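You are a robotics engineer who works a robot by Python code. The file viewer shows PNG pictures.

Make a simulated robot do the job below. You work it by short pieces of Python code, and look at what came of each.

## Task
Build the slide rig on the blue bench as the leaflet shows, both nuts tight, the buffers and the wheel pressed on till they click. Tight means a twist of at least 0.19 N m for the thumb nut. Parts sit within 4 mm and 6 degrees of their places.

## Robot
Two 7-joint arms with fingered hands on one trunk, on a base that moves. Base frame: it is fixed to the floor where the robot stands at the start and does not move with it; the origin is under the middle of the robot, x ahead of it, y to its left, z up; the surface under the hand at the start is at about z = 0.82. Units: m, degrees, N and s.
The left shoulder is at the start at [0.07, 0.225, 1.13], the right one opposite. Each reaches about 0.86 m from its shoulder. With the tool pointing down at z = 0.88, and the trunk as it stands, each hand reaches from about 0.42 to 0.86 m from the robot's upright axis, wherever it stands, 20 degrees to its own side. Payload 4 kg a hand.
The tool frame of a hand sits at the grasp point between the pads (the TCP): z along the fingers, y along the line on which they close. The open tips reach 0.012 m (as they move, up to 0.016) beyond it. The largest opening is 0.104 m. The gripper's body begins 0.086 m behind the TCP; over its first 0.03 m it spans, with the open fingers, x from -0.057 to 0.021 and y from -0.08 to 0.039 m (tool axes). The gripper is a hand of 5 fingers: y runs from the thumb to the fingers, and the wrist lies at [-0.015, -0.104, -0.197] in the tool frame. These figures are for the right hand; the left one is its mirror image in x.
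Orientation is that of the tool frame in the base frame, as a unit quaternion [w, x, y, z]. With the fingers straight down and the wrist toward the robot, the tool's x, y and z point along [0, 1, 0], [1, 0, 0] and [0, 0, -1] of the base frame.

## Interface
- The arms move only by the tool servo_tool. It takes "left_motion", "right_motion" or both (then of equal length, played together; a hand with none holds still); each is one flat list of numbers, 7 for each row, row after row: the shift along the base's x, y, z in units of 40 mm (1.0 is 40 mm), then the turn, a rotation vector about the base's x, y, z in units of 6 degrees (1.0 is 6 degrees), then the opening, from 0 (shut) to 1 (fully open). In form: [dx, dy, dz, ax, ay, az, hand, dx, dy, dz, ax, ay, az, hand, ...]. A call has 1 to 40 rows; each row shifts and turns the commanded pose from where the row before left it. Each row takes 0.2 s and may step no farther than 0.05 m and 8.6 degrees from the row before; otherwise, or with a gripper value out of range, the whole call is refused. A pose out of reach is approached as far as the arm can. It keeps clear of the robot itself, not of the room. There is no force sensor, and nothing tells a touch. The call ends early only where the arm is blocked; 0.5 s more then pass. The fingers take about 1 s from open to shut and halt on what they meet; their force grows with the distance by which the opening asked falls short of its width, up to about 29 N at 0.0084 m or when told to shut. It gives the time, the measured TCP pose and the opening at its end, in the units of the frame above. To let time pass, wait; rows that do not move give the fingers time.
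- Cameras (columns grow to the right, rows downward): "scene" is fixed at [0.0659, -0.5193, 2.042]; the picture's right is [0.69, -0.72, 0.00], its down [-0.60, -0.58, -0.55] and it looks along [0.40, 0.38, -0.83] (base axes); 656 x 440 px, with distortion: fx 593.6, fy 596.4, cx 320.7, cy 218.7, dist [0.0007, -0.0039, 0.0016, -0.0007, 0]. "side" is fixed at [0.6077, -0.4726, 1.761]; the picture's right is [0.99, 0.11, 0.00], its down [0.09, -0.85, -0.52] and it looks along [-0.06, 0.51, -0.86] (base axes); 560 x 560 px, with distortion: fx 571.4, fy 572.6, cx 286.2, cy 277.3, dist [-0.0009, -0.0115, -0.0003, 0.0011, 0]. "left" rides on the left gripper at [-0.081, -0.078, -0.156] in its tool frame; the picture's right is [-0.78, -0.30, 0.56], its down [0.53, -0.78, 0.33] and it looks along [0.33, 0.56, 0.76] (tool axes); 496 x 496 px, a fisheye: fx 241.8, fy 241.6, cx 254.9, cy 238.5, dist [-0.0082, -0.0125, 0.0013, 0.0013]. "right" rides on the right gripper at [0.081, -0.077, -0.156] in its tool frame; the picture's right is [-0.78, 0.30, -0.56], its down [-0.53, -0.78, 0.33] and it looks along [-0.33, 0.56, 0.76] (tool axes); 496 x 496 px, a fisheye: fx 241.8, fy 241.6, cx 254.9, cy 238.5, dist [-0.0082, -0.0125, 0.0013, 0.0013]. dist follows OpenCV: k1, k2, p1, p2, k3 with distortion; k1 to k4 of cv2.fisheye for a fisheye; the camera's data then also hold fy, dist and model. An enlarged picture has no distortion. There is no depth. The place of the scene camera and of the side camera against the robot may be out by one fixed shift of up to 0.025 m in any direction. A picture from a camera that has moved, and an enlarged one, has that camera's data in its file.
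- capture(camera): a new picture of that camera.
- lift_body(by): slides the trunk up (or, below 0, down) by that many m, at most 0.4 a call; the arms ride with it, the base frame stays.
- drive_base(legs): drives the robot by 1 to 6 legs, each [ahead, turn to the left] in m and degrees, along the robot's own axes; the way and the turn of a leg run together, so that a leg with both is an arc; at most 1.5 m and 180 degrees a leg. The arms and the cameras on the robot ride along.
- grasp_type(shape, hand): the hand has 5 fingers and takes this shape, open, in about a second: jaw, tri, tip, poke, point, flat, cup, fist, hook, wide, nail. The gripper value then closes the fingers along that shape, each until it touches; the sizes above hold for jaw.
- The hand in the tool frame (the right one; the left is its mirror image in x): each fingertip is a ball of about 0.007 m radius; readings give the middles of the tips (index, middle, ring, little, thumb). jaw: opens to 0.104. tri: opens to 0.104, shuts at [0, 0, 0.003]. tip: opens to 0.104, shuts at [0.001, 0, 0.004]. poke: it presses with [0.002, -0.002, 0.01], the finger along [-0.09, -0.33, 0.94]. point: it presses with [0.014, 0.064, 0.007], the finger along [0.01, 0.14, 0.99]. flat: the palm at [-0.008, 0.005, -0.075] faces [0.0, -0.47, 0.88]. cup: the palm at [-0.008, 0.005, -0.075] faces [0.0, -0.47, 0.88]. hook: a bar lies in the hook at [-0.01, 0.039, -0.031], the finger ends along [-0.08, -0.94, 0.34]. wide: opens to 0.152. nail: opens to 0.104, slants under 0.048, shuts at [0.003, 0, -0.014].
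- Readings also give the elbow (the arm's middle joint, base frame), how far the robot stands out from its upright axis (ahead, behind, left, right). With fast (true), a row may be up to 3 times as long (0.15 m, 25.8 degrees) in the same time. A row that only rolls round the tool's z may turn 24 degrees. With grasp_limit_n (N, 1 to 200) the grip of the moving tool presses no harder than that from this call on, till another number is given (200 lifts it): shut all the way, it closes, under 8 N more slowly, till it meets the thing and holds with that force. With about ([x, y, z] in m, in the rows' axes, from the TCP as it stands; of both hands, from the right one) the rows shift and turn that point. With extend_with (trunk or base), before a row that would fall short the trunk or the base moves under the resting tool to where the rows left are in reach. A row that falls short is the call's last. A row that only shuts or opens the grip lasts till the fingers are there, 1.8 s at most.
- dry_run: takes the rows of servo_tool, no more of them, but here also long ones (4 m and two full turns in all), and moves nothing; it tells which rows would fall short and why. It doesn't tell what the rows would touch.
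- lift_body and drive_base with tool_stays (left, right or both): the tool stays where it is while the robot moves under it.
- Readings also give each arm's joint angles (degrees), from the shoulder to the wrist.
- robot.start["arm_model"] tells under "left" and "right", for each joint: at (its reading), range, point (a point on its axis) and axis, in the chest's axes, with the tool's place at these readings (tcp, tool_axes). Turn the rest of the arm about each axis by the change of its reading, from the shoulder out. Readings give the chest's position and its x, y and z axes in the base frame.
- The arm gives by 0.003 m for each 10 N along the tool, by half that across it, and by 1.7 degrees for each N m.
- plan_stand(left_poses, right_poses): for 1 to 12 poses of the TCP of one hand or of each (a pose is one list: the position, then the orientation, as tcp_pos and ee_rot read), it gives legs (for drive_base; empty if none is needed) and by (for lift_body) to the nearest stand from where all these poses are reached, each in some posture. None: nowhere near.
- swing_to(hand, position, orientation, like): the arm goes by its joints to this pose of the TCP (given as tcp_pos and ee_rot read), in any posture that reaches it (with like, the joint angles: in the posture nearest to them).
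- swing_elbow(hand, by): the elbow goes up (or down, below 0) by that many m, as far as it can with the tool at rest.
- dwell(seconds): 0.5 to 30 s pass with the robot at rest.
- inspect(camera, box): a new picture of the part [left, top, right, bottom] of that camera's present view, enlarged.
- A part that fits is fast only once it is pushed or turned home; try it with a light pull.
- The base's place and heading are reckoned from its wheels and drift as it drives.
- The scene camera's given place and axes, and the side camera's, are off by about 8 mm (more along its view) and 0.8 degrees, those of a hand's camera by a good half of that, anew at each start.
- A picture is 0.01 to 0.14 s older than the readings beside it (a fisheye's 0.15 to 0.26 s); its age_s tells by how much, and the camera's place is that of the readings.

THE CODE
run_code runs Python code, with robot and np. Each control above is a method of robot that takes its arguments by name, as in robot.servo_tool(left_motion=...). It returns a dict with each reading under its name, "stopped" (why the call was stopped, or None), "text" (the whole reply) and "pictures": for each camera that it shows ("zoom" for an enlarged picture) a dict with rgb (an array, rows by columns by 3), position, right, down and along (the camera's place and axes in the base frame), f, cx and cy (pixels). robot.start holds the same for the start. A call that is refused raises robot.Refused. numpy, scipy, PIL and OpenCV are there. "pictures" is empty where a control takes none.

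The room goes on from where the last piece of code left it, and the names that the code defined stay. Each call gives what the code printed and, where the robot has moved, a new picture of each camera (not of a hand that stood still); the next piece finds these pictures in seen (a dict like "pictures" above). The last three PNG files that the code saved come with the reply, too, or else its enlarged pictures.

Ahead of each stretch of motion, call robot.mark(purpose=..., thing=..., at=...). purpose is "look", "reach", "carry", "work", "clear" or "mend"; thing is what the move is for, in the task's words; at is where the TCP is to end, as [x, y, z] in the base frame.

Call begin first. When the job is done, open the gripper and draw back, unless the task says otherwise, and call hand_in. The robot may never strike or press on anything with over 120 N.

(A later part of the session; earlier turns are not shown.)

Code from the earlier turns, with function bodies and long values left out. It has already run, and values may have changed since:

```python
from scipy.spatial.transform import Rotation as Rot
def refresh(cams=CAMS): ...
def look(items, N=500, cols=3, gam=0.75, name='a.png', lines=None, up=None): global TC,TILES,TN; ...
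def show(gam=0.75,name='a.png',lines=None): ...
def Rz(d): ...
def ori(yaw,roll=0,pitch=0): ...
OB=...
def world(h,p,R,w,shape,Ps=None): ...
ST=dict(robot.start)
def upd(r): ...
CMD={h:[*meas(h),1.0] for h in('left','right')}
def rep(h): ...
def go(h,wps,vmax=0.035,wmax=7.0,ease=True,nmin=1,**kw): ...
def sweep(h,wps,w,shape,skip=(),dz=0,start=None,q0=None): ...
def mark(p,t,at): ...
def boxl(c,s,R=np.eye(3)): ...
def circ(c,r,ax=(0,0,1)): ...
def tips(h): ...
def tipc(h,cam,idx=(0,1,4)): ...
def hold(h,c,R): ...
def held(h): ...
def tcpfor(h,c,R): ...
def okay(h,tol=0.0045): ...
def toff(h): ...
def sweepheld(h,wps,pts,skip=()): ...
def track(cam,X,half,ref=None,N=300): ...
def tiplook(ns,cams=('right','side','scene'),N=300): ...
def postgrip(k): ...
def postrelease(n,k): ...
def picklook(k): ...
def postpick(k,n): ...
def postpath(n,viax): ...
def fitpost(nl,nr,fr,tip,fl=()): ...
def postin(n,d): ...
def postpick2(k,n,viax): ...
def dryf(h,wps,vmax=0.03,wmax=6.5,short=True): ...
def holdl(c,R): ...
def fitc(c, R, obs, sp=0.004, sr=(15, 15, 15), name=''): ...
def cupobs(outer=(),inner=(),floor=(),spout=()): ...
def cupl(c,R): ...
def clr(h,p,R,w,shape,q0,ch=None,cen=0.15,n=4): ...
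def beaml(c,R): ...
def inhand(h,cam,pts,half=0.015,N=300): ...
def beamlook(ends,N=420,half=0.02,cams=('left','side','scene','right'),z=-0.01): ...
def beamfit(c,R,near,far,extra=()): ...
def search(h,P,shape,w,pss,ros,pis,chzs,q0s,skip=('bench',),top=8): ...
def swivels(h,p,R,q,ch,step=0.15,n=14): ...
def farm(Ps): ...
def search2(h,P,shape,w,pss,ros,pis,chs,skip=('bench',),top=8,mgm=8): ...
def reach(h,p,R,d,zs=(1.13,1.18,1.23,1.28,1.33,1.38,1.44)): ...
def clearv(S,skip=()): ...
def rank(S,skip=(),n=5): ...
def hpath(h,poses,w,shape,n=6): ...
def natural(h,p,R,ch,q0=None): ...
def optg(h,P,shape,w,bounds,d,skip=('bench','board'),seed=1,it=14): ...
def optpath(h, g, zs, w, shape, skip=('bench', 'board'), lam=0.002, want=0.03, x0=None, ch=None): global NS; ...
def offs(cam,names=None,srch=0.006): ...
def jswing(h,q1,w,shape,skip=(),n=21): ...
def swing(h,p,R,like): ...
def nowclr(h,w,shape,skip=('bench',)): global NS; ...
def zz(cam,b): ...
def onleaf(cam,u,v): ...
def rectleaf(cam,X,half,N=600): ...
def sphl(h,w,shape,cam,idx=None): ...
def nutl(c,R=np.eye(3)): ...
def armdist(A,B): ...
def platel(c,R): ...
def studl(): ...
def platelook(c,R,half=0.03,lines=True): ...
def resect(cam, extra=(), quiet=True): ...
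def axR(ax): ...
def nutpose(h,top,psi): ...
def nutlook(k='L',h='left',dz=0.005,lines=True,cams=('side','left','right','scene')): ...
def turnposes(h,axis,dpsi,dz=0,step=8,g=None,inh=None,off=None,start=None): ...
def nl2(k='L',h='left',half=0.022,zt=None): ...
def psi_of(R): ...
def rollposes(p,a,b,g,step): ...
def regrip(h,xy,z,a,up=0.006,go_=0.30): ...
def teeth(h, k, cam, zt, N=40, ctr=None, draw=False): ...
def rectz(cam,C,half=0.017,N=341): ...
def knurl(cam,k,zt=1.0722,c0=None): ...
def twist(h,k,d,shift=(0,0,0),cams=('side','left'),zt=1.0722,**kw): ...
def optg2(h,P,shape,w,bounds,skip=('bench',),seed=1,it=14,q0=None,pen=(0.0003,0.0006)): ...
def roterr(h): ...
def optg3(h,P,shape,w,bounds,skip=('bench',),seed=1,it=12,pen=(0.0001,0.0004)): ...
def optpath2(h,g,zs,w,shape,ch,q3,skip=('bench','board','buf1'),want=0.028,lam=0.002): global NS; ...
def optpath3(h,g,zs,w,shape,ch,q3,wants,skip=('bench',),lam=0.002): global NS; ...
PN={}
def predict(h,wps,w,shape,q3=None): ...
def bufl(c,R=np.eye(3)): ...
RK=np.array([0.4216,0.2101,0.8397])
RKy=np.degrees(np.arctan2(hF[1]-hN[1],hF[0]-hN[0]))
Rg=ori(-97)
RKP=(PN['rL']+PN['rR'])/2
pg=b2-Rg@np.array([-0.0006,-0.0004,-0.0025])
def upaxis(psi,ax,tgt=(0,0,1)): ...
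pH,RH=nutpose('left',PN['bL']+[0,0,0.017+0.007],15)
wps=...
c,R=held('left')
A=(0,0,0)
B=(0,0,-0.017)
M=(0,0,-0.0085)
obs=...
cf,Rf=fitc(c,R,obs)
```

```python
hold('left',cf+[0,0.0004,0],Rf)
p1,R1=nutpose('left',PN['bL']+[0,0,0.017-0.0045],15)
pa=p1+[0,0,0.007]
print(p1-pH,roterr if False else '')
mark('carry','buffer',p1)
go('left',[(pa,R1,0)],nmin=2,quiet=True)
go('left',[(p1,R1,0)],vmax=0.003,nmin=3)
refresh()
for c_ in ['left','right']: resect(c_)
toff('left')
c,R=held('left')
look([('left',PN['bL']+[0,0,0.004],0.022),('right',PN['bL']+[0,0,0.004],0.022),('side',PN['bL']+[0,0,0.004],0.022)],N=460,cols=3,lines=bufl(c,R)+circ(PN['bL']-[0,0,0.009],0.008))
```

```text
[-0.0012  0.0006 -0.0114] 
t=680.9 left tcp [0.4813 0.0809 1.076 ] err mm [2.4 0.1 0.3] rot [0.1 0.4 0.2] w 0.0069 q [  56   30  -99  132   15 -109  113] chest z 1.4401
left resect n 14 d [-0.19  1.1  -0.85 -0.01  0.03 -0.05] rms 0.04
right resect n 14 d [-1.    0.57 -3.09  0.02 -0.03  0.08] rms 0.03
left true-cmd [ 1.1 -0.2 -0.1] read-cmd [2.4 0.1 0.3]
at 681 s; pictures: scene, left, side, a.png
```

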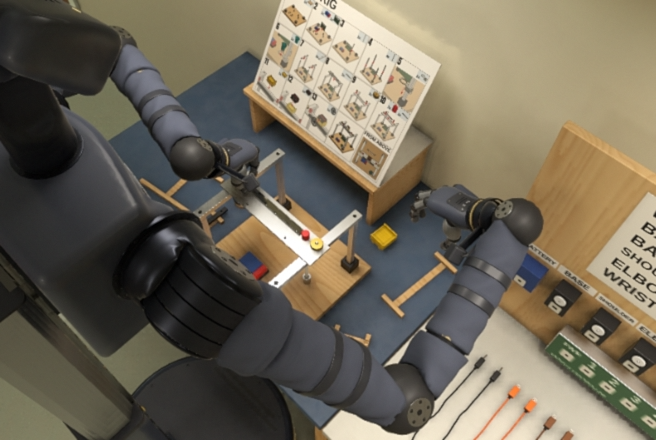

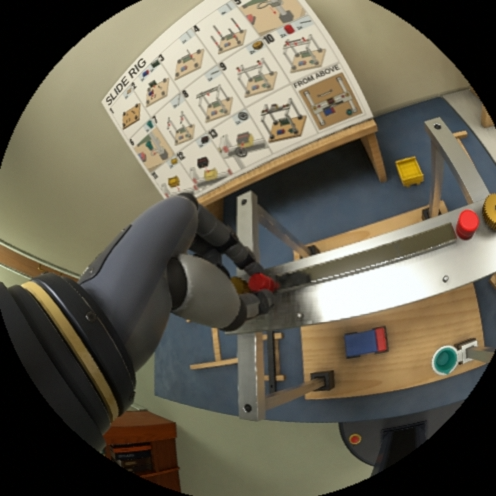

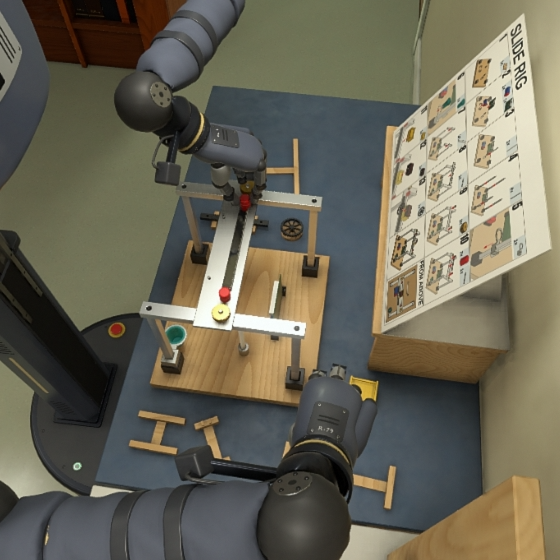

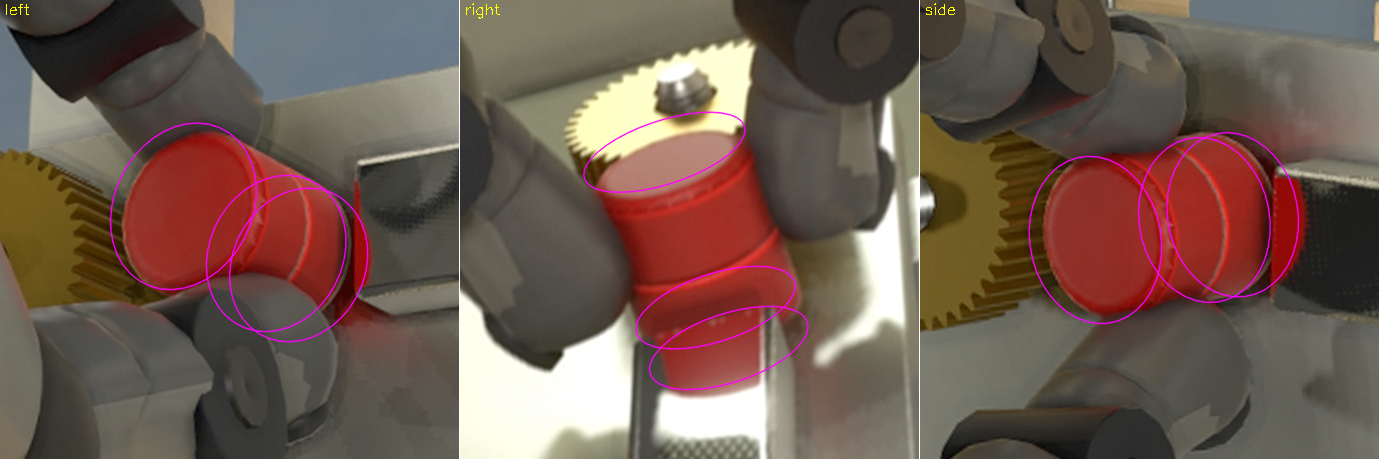

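```python
p3=p1-[0.0005,0,0.0088]
mark('work','buffer',p3)
go('left',[(p3,R1,0)],vmax=0.002,nmin=5,grasp_limit_n=18)
refresh()
for c_ in ['left','right']: resect(c_)
toff('left')
cS=PN['bL']+[0,0,0.008]
look([('left',PN['bL']+[0,0,0.002],0.022),('right',PN['bL']+[0,0,0.002],0.022),('side',PN['bL']+[0,0,0.002],0.022)],N=460,cols=3,lines=bufl(cS))
```

```text
t=682.2 left tcp [0.4785 0.0804 1.071 ] err mm [ 0.1 -0.4  4.1] rot [-0.1 -0.1  0.2] w 0.007 q [  56   30  -99  132   14 -108  113] chest z 1.4388
left resect n 14 d [ 1.02  1.58 -1.57 -0.14  0.05  0.17] rms 0.03
right resect n 14 d [ 0.09  1.12 -1.35  0.08  0.1  -0.  ] rms 0.03
left true-cmd [ 0.4 -0.5  4.8] read-cmd [ 0.1 -0.4  4.1]
at 682 s; pictures: scene, left, side, a.png
```

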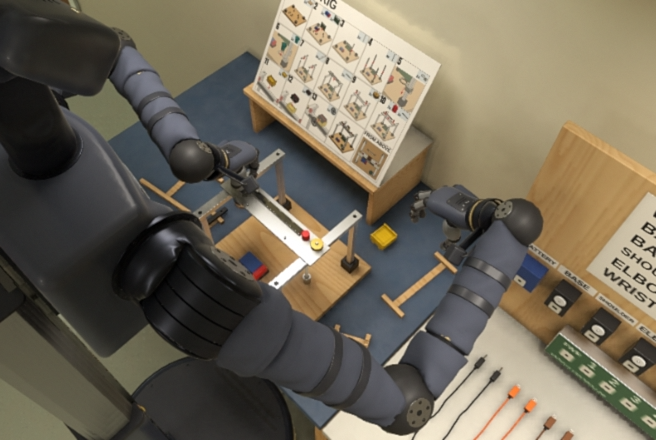

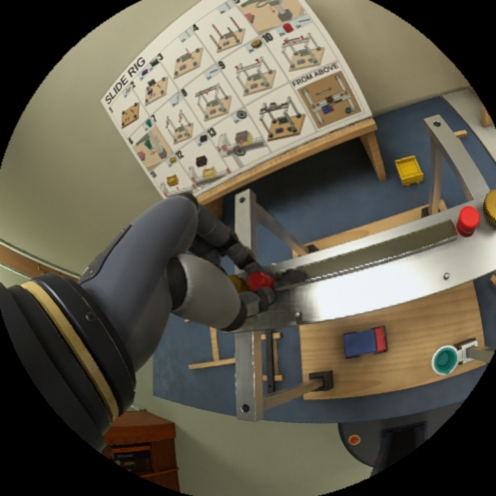

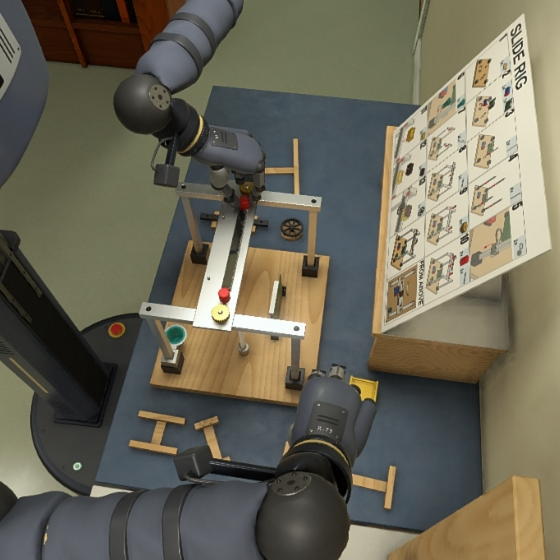

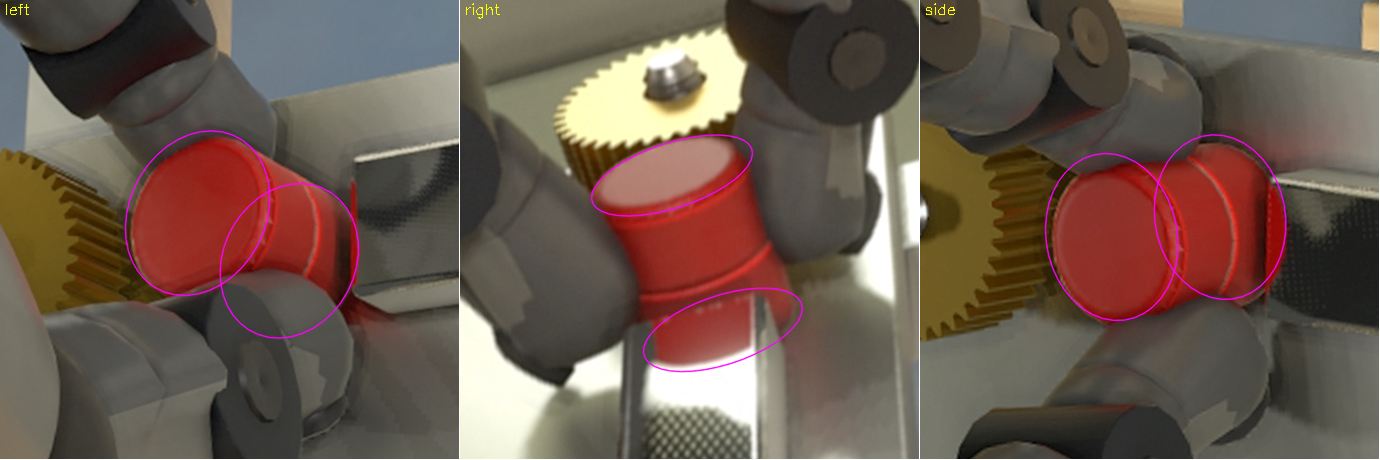

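```python
p4=p3+[0.0003,0,0.004];p5=p3+[0.0005,0,0.0095]
mark('work','buffer',p5)
go('left',[(p4,R1,0)],vmax=0.003,nmin=2,grasp_limit_n=2,quiet=True)
go('left',[(p5,R1,0)],vmax=0.002,nmin=3)
refresh()
for c_ in ['left','right']: resect(c_)
toff('left')
look([('left',PN['bL']+[0,0,0.002],0.022),('right',PN['bL']+[0,0,0.002],0.022),('side',PN['bL']+[0,0,0.002],0.022)],N=460,cols=3,lines=bufl(cS))
```

```text
t=684.4 left tcp [0.4782 0.0801 1.0741] err mm [-0.7 -0.7 -2.3] rot [0.  0.3 0.1] w 0.0069 q [  57   29  -99  132   15 -109  113] chest z 1.4394
left resect n 15 d [ 0.55  2.32  1.16 -0.01  0.03 -0.02] rms 0.04
right resect n 14 d [-1.29  0.35 -1.32  0.    0.02  0.06] rms 0.03
left true-cmd [-0.5 -0.7 -1.7] read-cmd [-0.7 -0.7 -2.3]
at 684 s; pictures: scene, left, side, a.png
```

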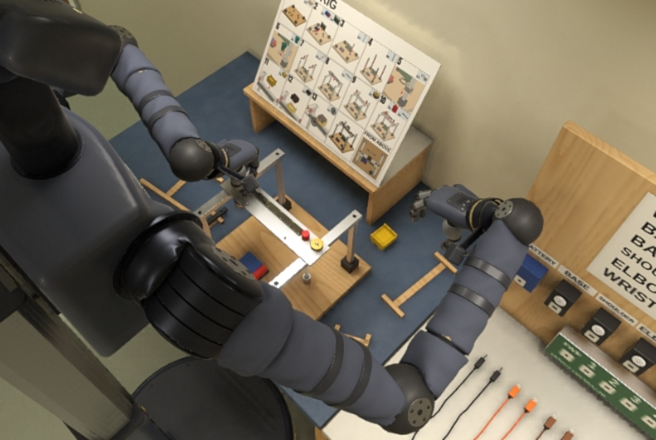

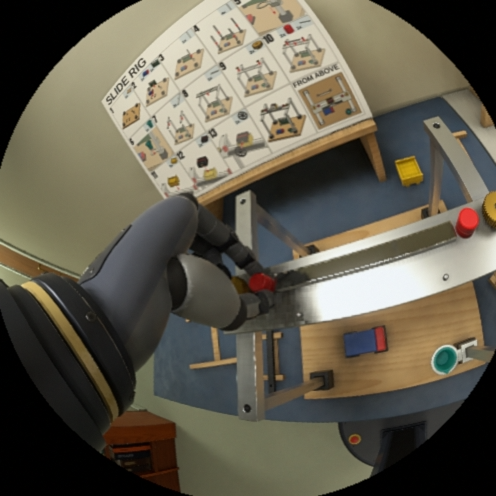

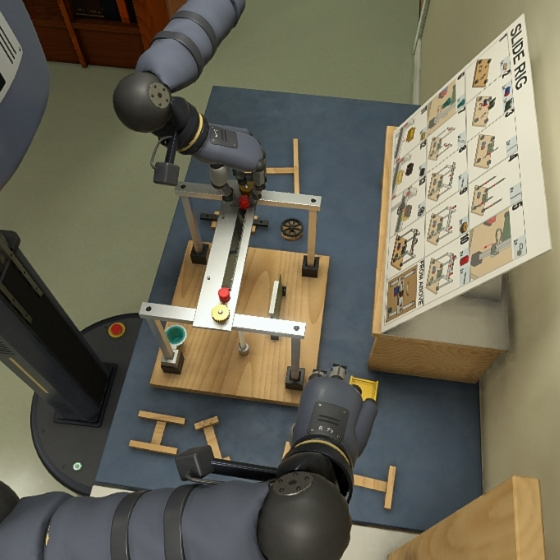

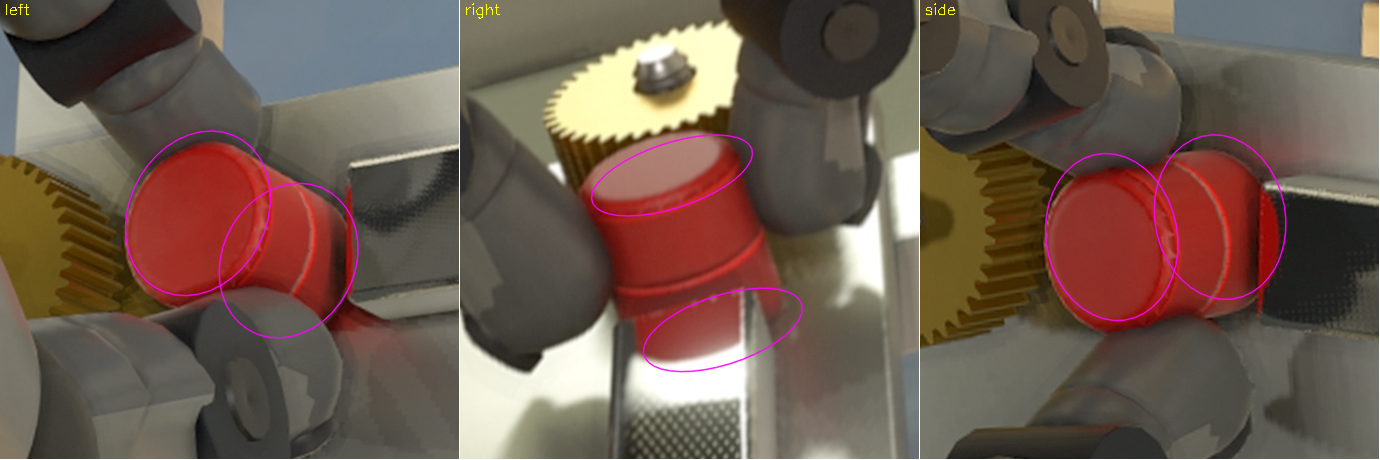

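```python
OB['bufL']=(PN['bL']+[0,0,-0.0005],np.array([0.008,0.008,0.0085]),np.eye(3))
pu=np.array([0.492,0.085,1.118])
mark('clear','buffer',pu)
go('left',[(p5-[0,0,0.001],R1,0.3)],nmin=2,quiet=True)
go('left',[(p5+[0,0,0.022],R1,0.3),(pu,ori(0),0.4)],vmax=0.02,quiet=True)
Rg=ori(-90+RKy);pg=np.array([RK[0],RK[1],0.8412])
mark('reach','rack',pg)
upd(robot.grasp_type(shape='tri',hand='left'));CMD['left'][2]=1.0
rep('left')
wps=[(np.array([0.505,0.17,1.125]),ori(-45),0.4),(np.array([0.47,0.225,1.04]),ori(-80),0.3),(pg+[0.005,0.005,0.08],Rg,0.26),(pg+[0,0,0.022],Rg,0.26)]
sweep('left',wps,0.035,'tri',skip=('bench',))
sweep('left',wps[:1],0.1,'tri',skip=('bench',))
predict('left',wps,0.012,'tri')
dryf('left',wps)
```

```text
t=688.3 left tcp [0.4916 0.0852 1.1179] err mm [-0.4  0.2 -0.1] rot [-0.1  0.1 -0. ] w 0.0957 q [ 65  37 -96 137  25 -97  98] chest z 1.4366
sweep left clear (0.0109, 'rack', 4, 14) margin 4 err 0.0 q [ 20.  55. -70.  94.  91. -37. -78.]
sweep left clear (0.0439, 'nutL', 12, 0) margin 4 err 0.0 q [ 62.  69. -85. 134.  51. -48.  29.]
[0.505 0.17  1.125] [  79.   69. -104.  134.   49.  -43.   35.] [(241, 'nutL', 0), (246, 'studL', 0)]
[0.47  0.225 1.04 ] [  81.   71. -120.  118.   99.  -28.  -51.] [(224, 'nutL', 0), (229, 'top', 0)]
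[0.427 0.215 0.921] [  63.   60. -121.  105.  110.  -20.  -77.] [(158, 'top', 0), (163, 'nutL', 0)]
[0.422 0.21  0.863] [  53.   54. -116.   94.  117.  -17.  -88.] [(144, 'top', 0), (154, 'beamL', 0)]
20 every row is in reach
at 689 s; pictures: scene, left, side
```

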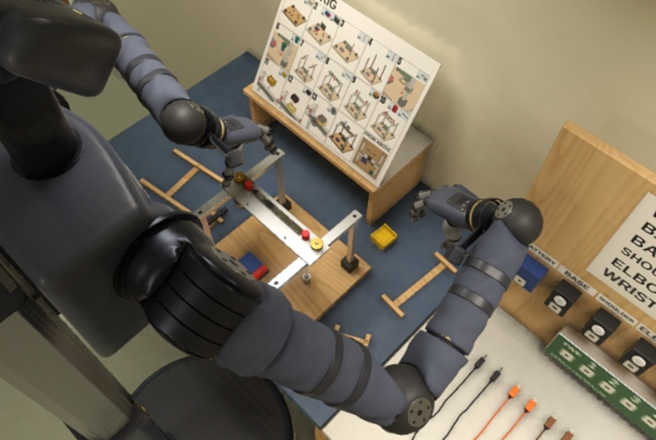

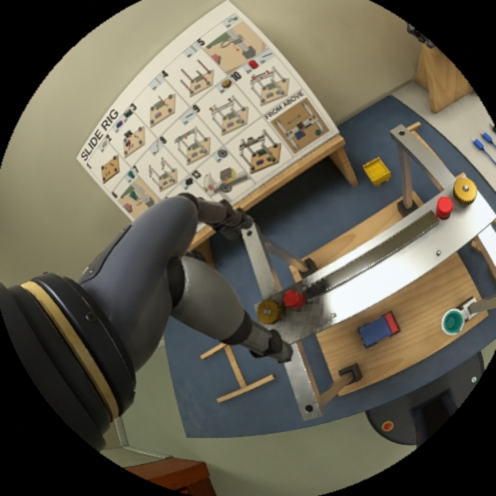

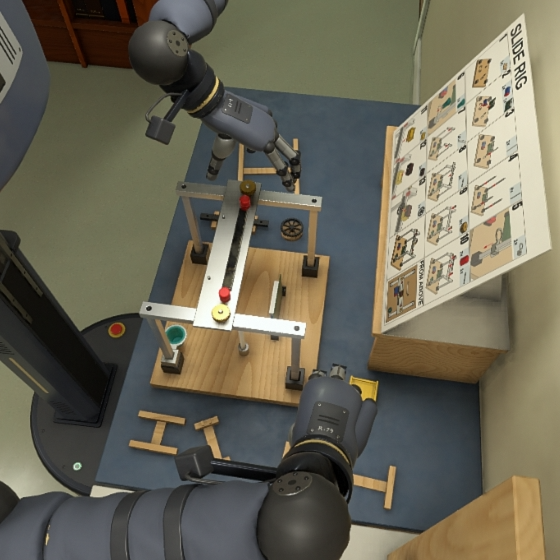

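```python
go('left',wps,vmax=0.035,wmax=7)
refresh();resect('left');resect('right')
toff('left');nowclr('left',0.027,'tri')
def rackl(c,R): return boxl(c-R[:,2]*0.00375,[0.07,0.00575,0.00375],R)+circ(c+R[:,0]*0.0552,0.0025,R[:,2])+circ(c-R[:,0]*0.0552,0.0025,R[:,2])
look([('left',RK+[0,0,0.005],0.075),('right',RK+[0,0,0.005],0.04),('scene',RK+[0,0,0.005],0.04)],N=600,cols=2,lines=rackl(RK,Rz(RKy))+tipc('left','left'))
```

```text
t=695.0 left tcp [0.4219 0.2109 0.8619] err mm [ 0.3  0.8 -1.3] rot [ 0.   0.2 -0.2] w 0.0278 q [  51   54 -113   94  115  -19  -87] chest z 1.4377
left resect n 0 d [0. 0. 0. 0. 0. 0.] rms None
right resect n 14 d [-1.39 -0.19 -1.45 -0.02  0.02  0.04] rms 0.04
left true-cmd [0.7 1.2 0.1] read-cmd [ 0.3  0.8 -1.3]
hand [(9, 'rack', 4), (38, 'board', 4), (53, 'sNL', 2), (56, 'psNL', 3)] forearm [(144, 'top', 0), (154, 'beamL', 0)] elbow [0.3354, 0.4807, 1.3008]
at 695 s; pictures: scene, left, side, a.png
```

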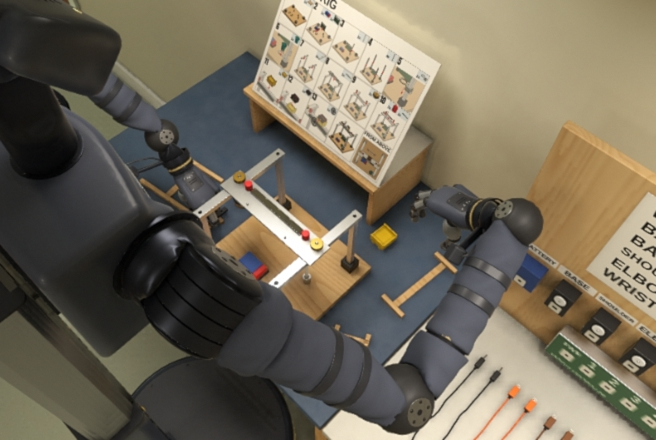

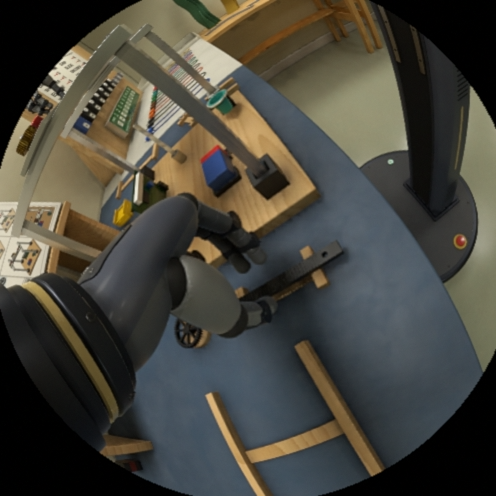

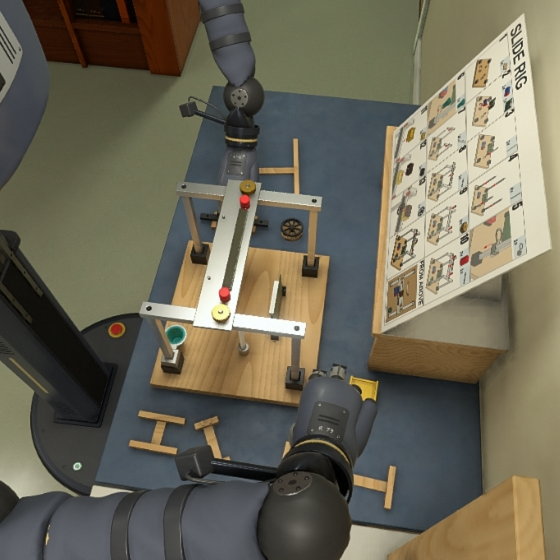

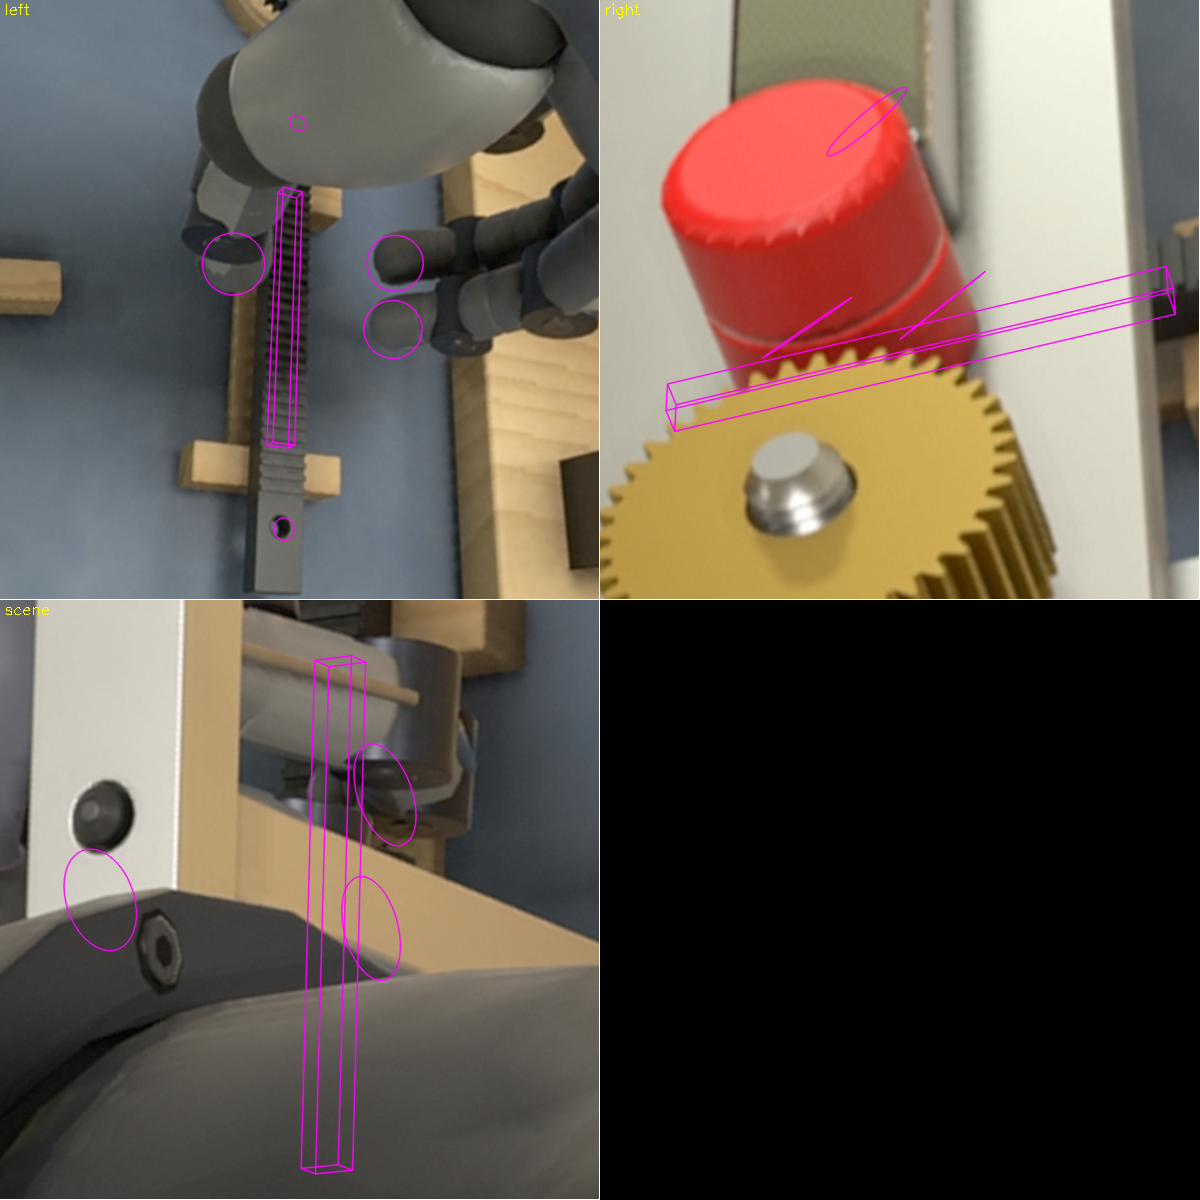

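```python
def rackl(c,R): return boxl(c-R[:,2]*0.00375,[0.14,0.0115,0.0075],R)+circ(c+R[:,0]*0.0552,0.0025,R[:,2])+circ(c-R[:,0]*0.0552,0.0025,R[:,2])
pg=pg+[0,0,0.0003]
go('left',[(pg,Rg,0.22)],vmax=0.01,nmin=3)
refresh()
print(tips('left')[[0,1,4]]-RK)
look([('left',RK+[-0.015,0,0],0.04),('side',RK+[0,0,0],0.075)],N=650,cols=2,lines=rackl(RK,Rz(RKy))+tipc('left','left'))
```

```text
t=696.3 left tcp [0.4227 0.2099 0.842 ] err mm [ 1.1 -0.2  0.5] rot [ 0.   0.2 -0.2] w 0.0224 q [  46   52 -109   89  118  -20  -92] chest z 1.4377
[[-0.0083 -0.0181 -0.0016]
 [ 0.0094 -0.019  -0.0017]
 [ 0.0013  0.0191 -0.001 ]]
at 696 s; pictures: scene, left, side, a.png
```

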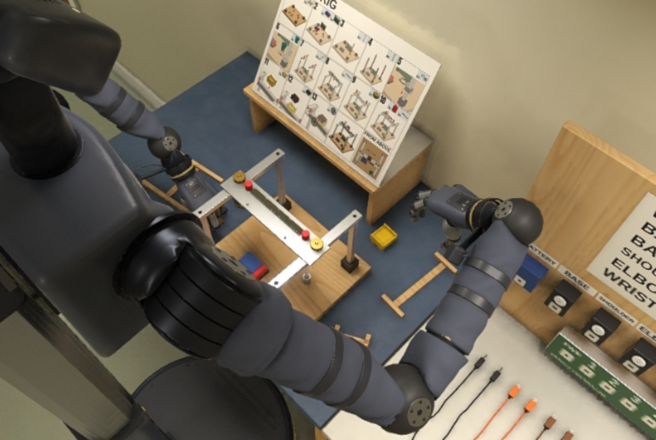

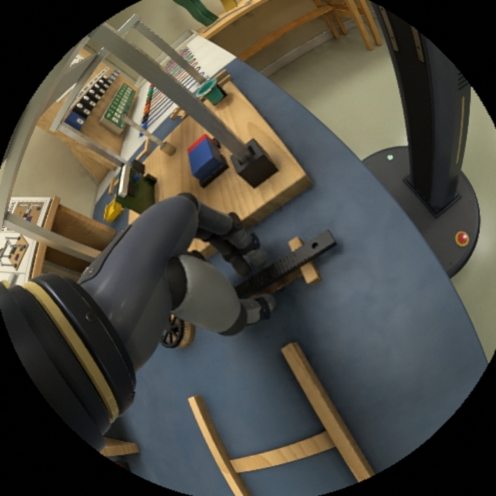

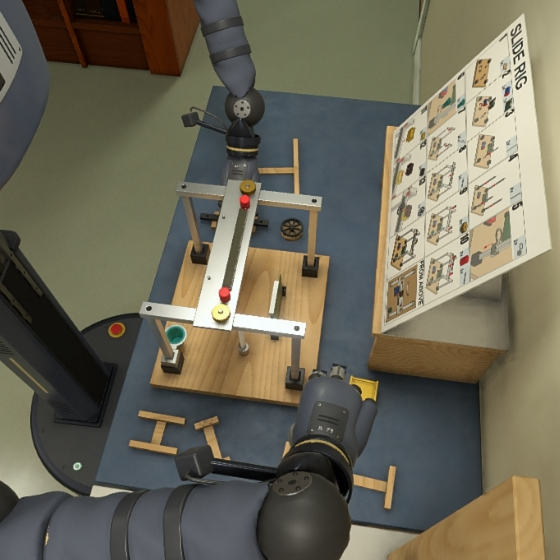

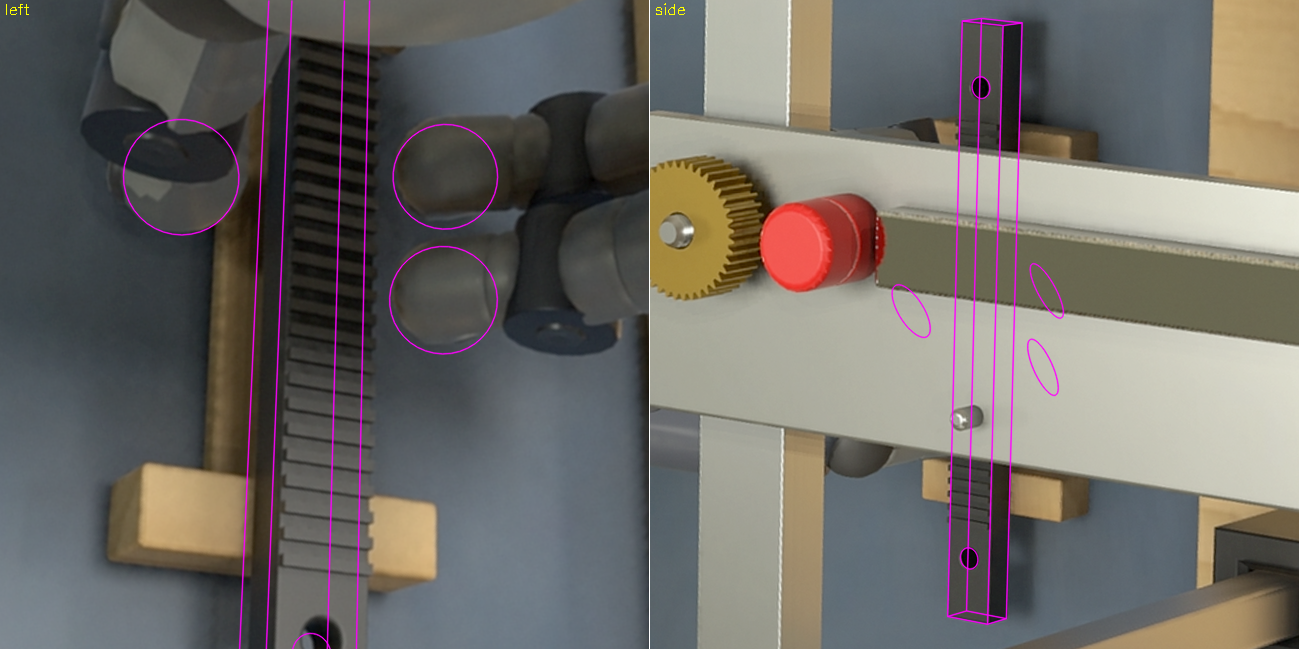

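```python
okay('left')
go('left',[(pg,Rg,0.0)],grasp_limit_n=7)
print(ST['left_fingertips'])
refresh()
look([('left',RK+[-0.02,0,0],0.045),('side',RK+[0,0,0],0.075)],N=650,cols=2,lines=rackl(RK,Rz(RKy))+tipc('left','left'))
```

```text
t=697.6 left tcp [0.4228 0.2102 0.8419] err mm [1.2 0.1 0.4] rot [ 0.   0.2 -0.2] w 0.0083 q [  46   52 -109   89  118  -20  -92] chest z 1.4377
[[-0.0082, 0.0112, 0.0042], [0.0076, 0.0106, 0.0035], [0.0247, -0.0072, -0.0593], [0.0365, -0.0079, -0.0652], [-0.0001, -0.0119, 0.0028]]
at 698 s; pictures: scene, left, side, a.png
```

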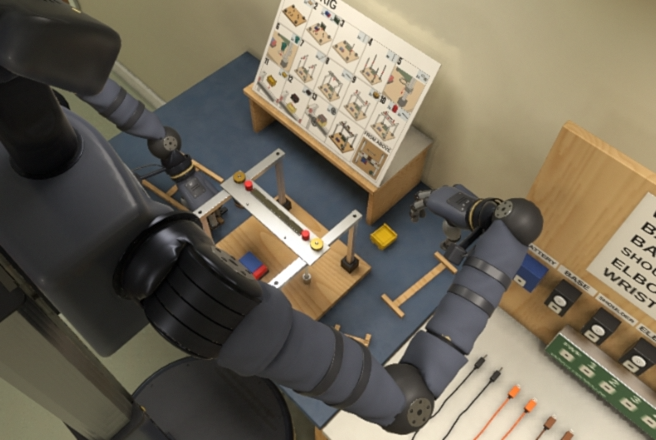

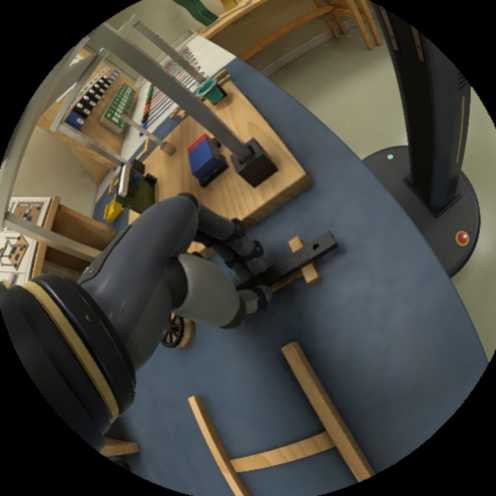

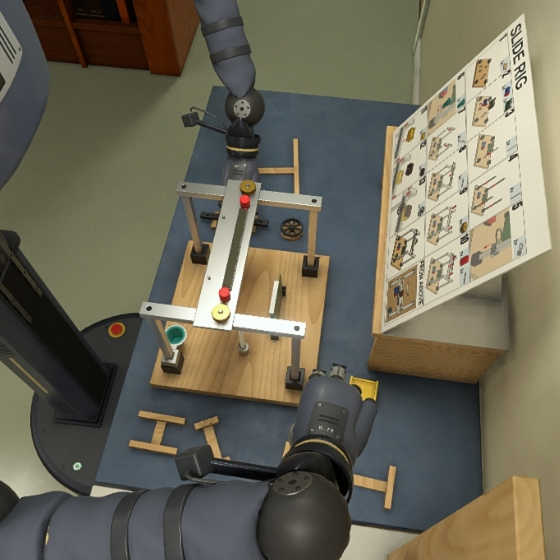

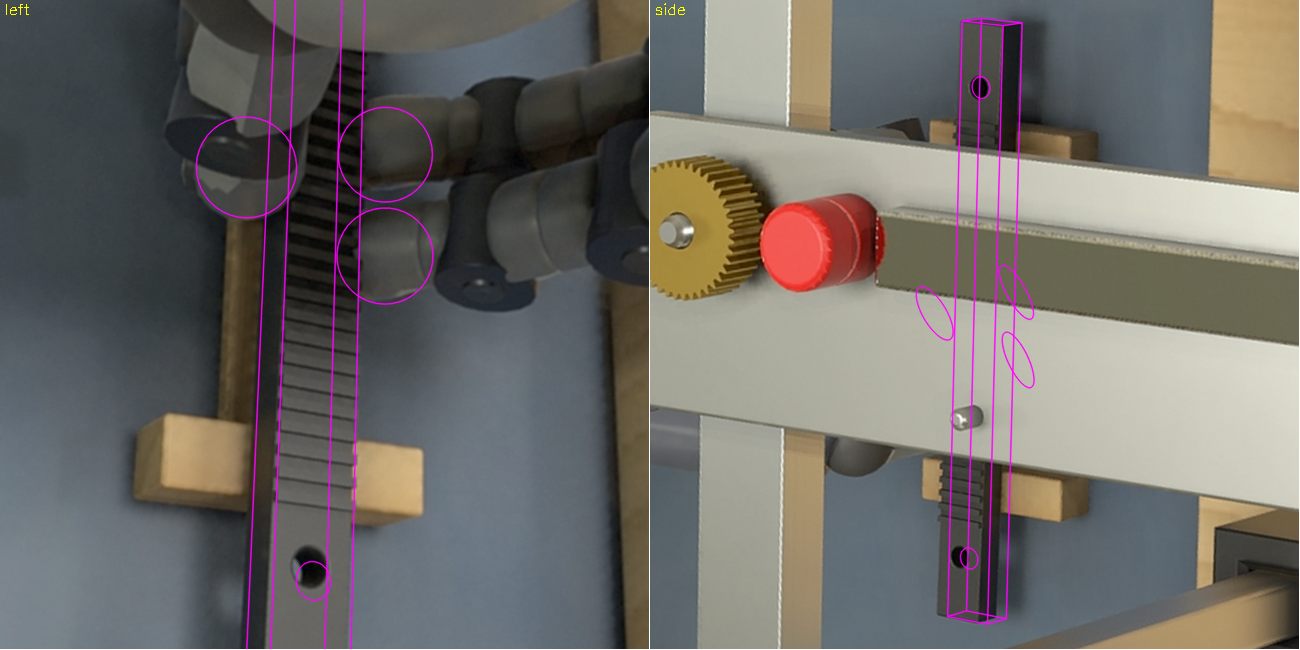

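```python
hold('left',RK+[0,0.001,0],Rz(RKy-0.9))
RKyP=np.degrees(np.arctan2(*(PN['rL']-PN['rR'])[1::-1]));print(RKyP)
cH=np.array([RKP[0],RKP[1],1.0639+0.007+0.0075])
pH,RH=tcpfor('left',cH,Rz(RKyP));print(pH,psi_of(RH))
del OB['rack']
OB['rkrest']=(np.array([0.4216,0.21,0.826]),np.array([0.045,0.02,0.006]),Rz(RKy))
wps=[(pg+[0,0,0.03],Rg,0),(np.array([0.44,0.22,0.96]),ori(-88),0),(np.array([0.485,0.215,1.085]),ori(-70),0),(np.array([0.505,0.135,1.125]),ori(-35),0),(pH+[0.015,0.025,0.03],ori(-6),0),(pH,RH,0)]
pts=[(x,0,-0.003,0.0075) for x in np.linspace(-0.068,0.068,9)]
sweep('left',wps[1:-1],0.012,'tri',skip=('bench',),start=wps[0])
sweepheld('left',wps[:-1],pts,skip=('bench','rkrest','wheel','board'))
dryf('left',wps)
```

```text
88.6652151081217
[ 0.4486 -0.0034  1.0802] -0.43478489187828745
sweep left clear (0.0315, 'bufL', 4, 14) margin 5 err 0.0 q [  64.   24.  -98.  135.   23. -102.  100.]
held clear (0.0233, 'bufL', 7, 46)
22 every row is in reach
at 698 s; pictures: scene, side
```

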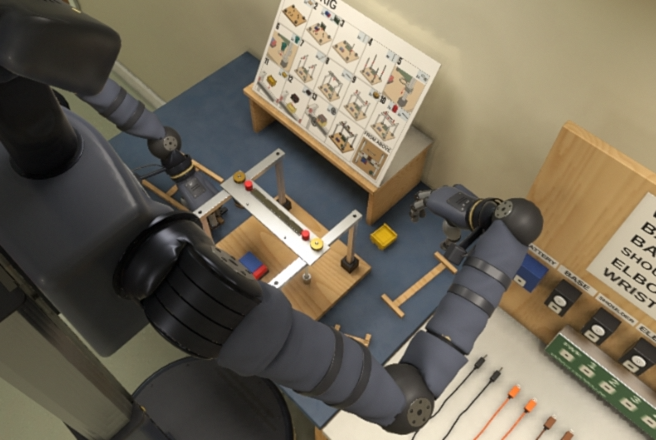

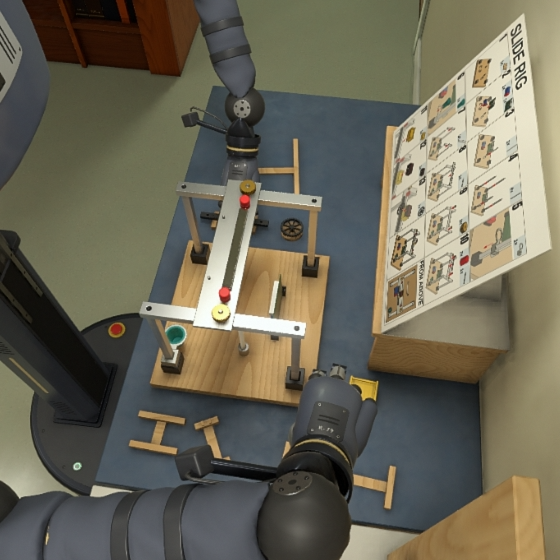

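```python
mark('carry','rack',pH)
go('left',wps[:1],vmax=0.01,nmin=3)
refresh()
c,R=held('left')
look([('left',c+[-0.02,0,-0.005],0.055),('side',c+[0,0,-0.01],0.08)],N=650,cols=2,lines=rackl(c,R))
```

```text
t=698.9 left tcp [0.4227 0.2103 0.8724] err mm [1.1 0.2 0.9] rot [ 0.   0.2 -0.2] w 0.008 q [  51   55 -112   96  113  -19  -84] chest z 1.4377
at 699 s; pictures: scene, left, side, a.png
```

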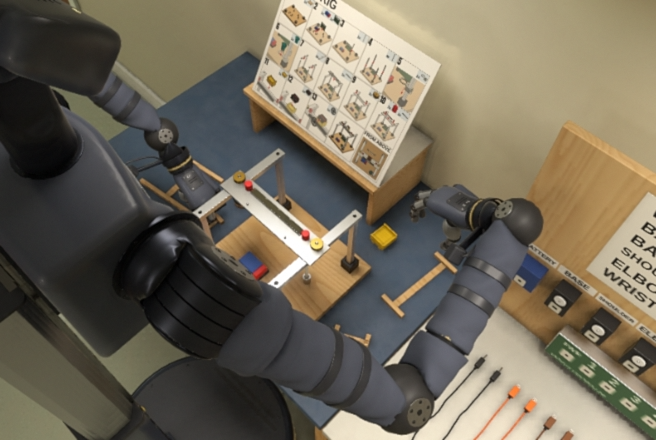

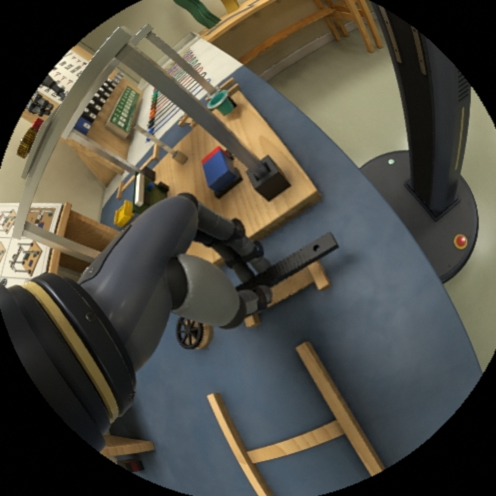

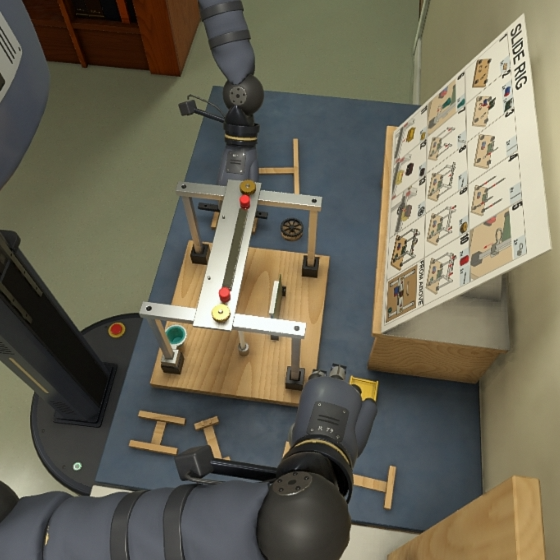

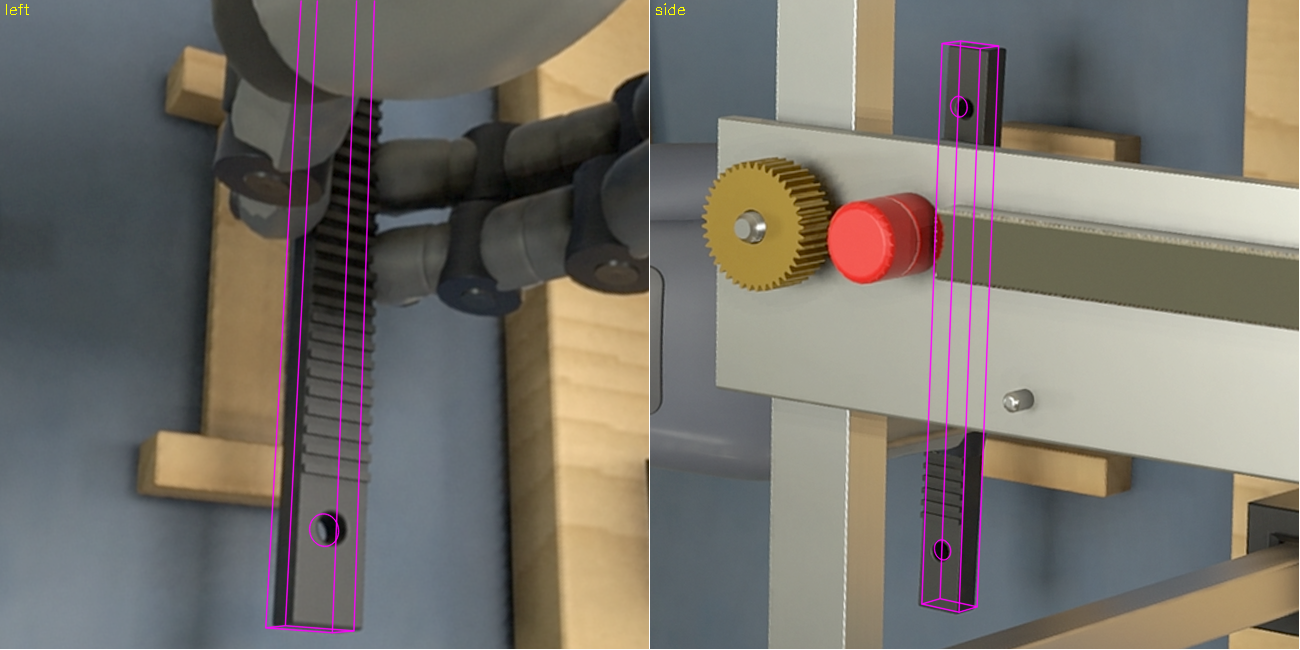

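```python
wps[-1]=(pH+[0,0,0.001],RH,0)
go('left',wps[1:],vmax=0.028,wmax=6)
refresh()
for c_ in ['left','right']: resect(c_)
toff('left')
c,R=held('left')
pins=circ(PN['rL'],0.002)+circ(PN['rR'],0.002)
look([(cam,PN[k]+[0,0,0.008],0.025) for k in ('rR','rL') for cam in ('left','right','side')],N=460,cols=3,lines=rackl(c,R)+pins)
```

```text
t=703.8 left tcp [ 0.4503 -0.0038  1.0825] err mm [ 1.7 -0.4  1.3] rot [-0.2  0.2  0. ] w 0.007 q [  60   17 -101  129   20 -106  107] chest z 1.4376
left resect n 15 d [ 0.54  0.63 -0.36  0.02  0.1  -0.03] rms 0.06
right resect n 14 d [-1.37 -0.17 -1.65 -0.02  0.03  0.02] rms 0.04
left true-cmd [ 0.3 -1.3  1.4] read-cmd [ 1.7 -0.4  1.3]
at 704 s; pictures: scene, left, side, a.png
```

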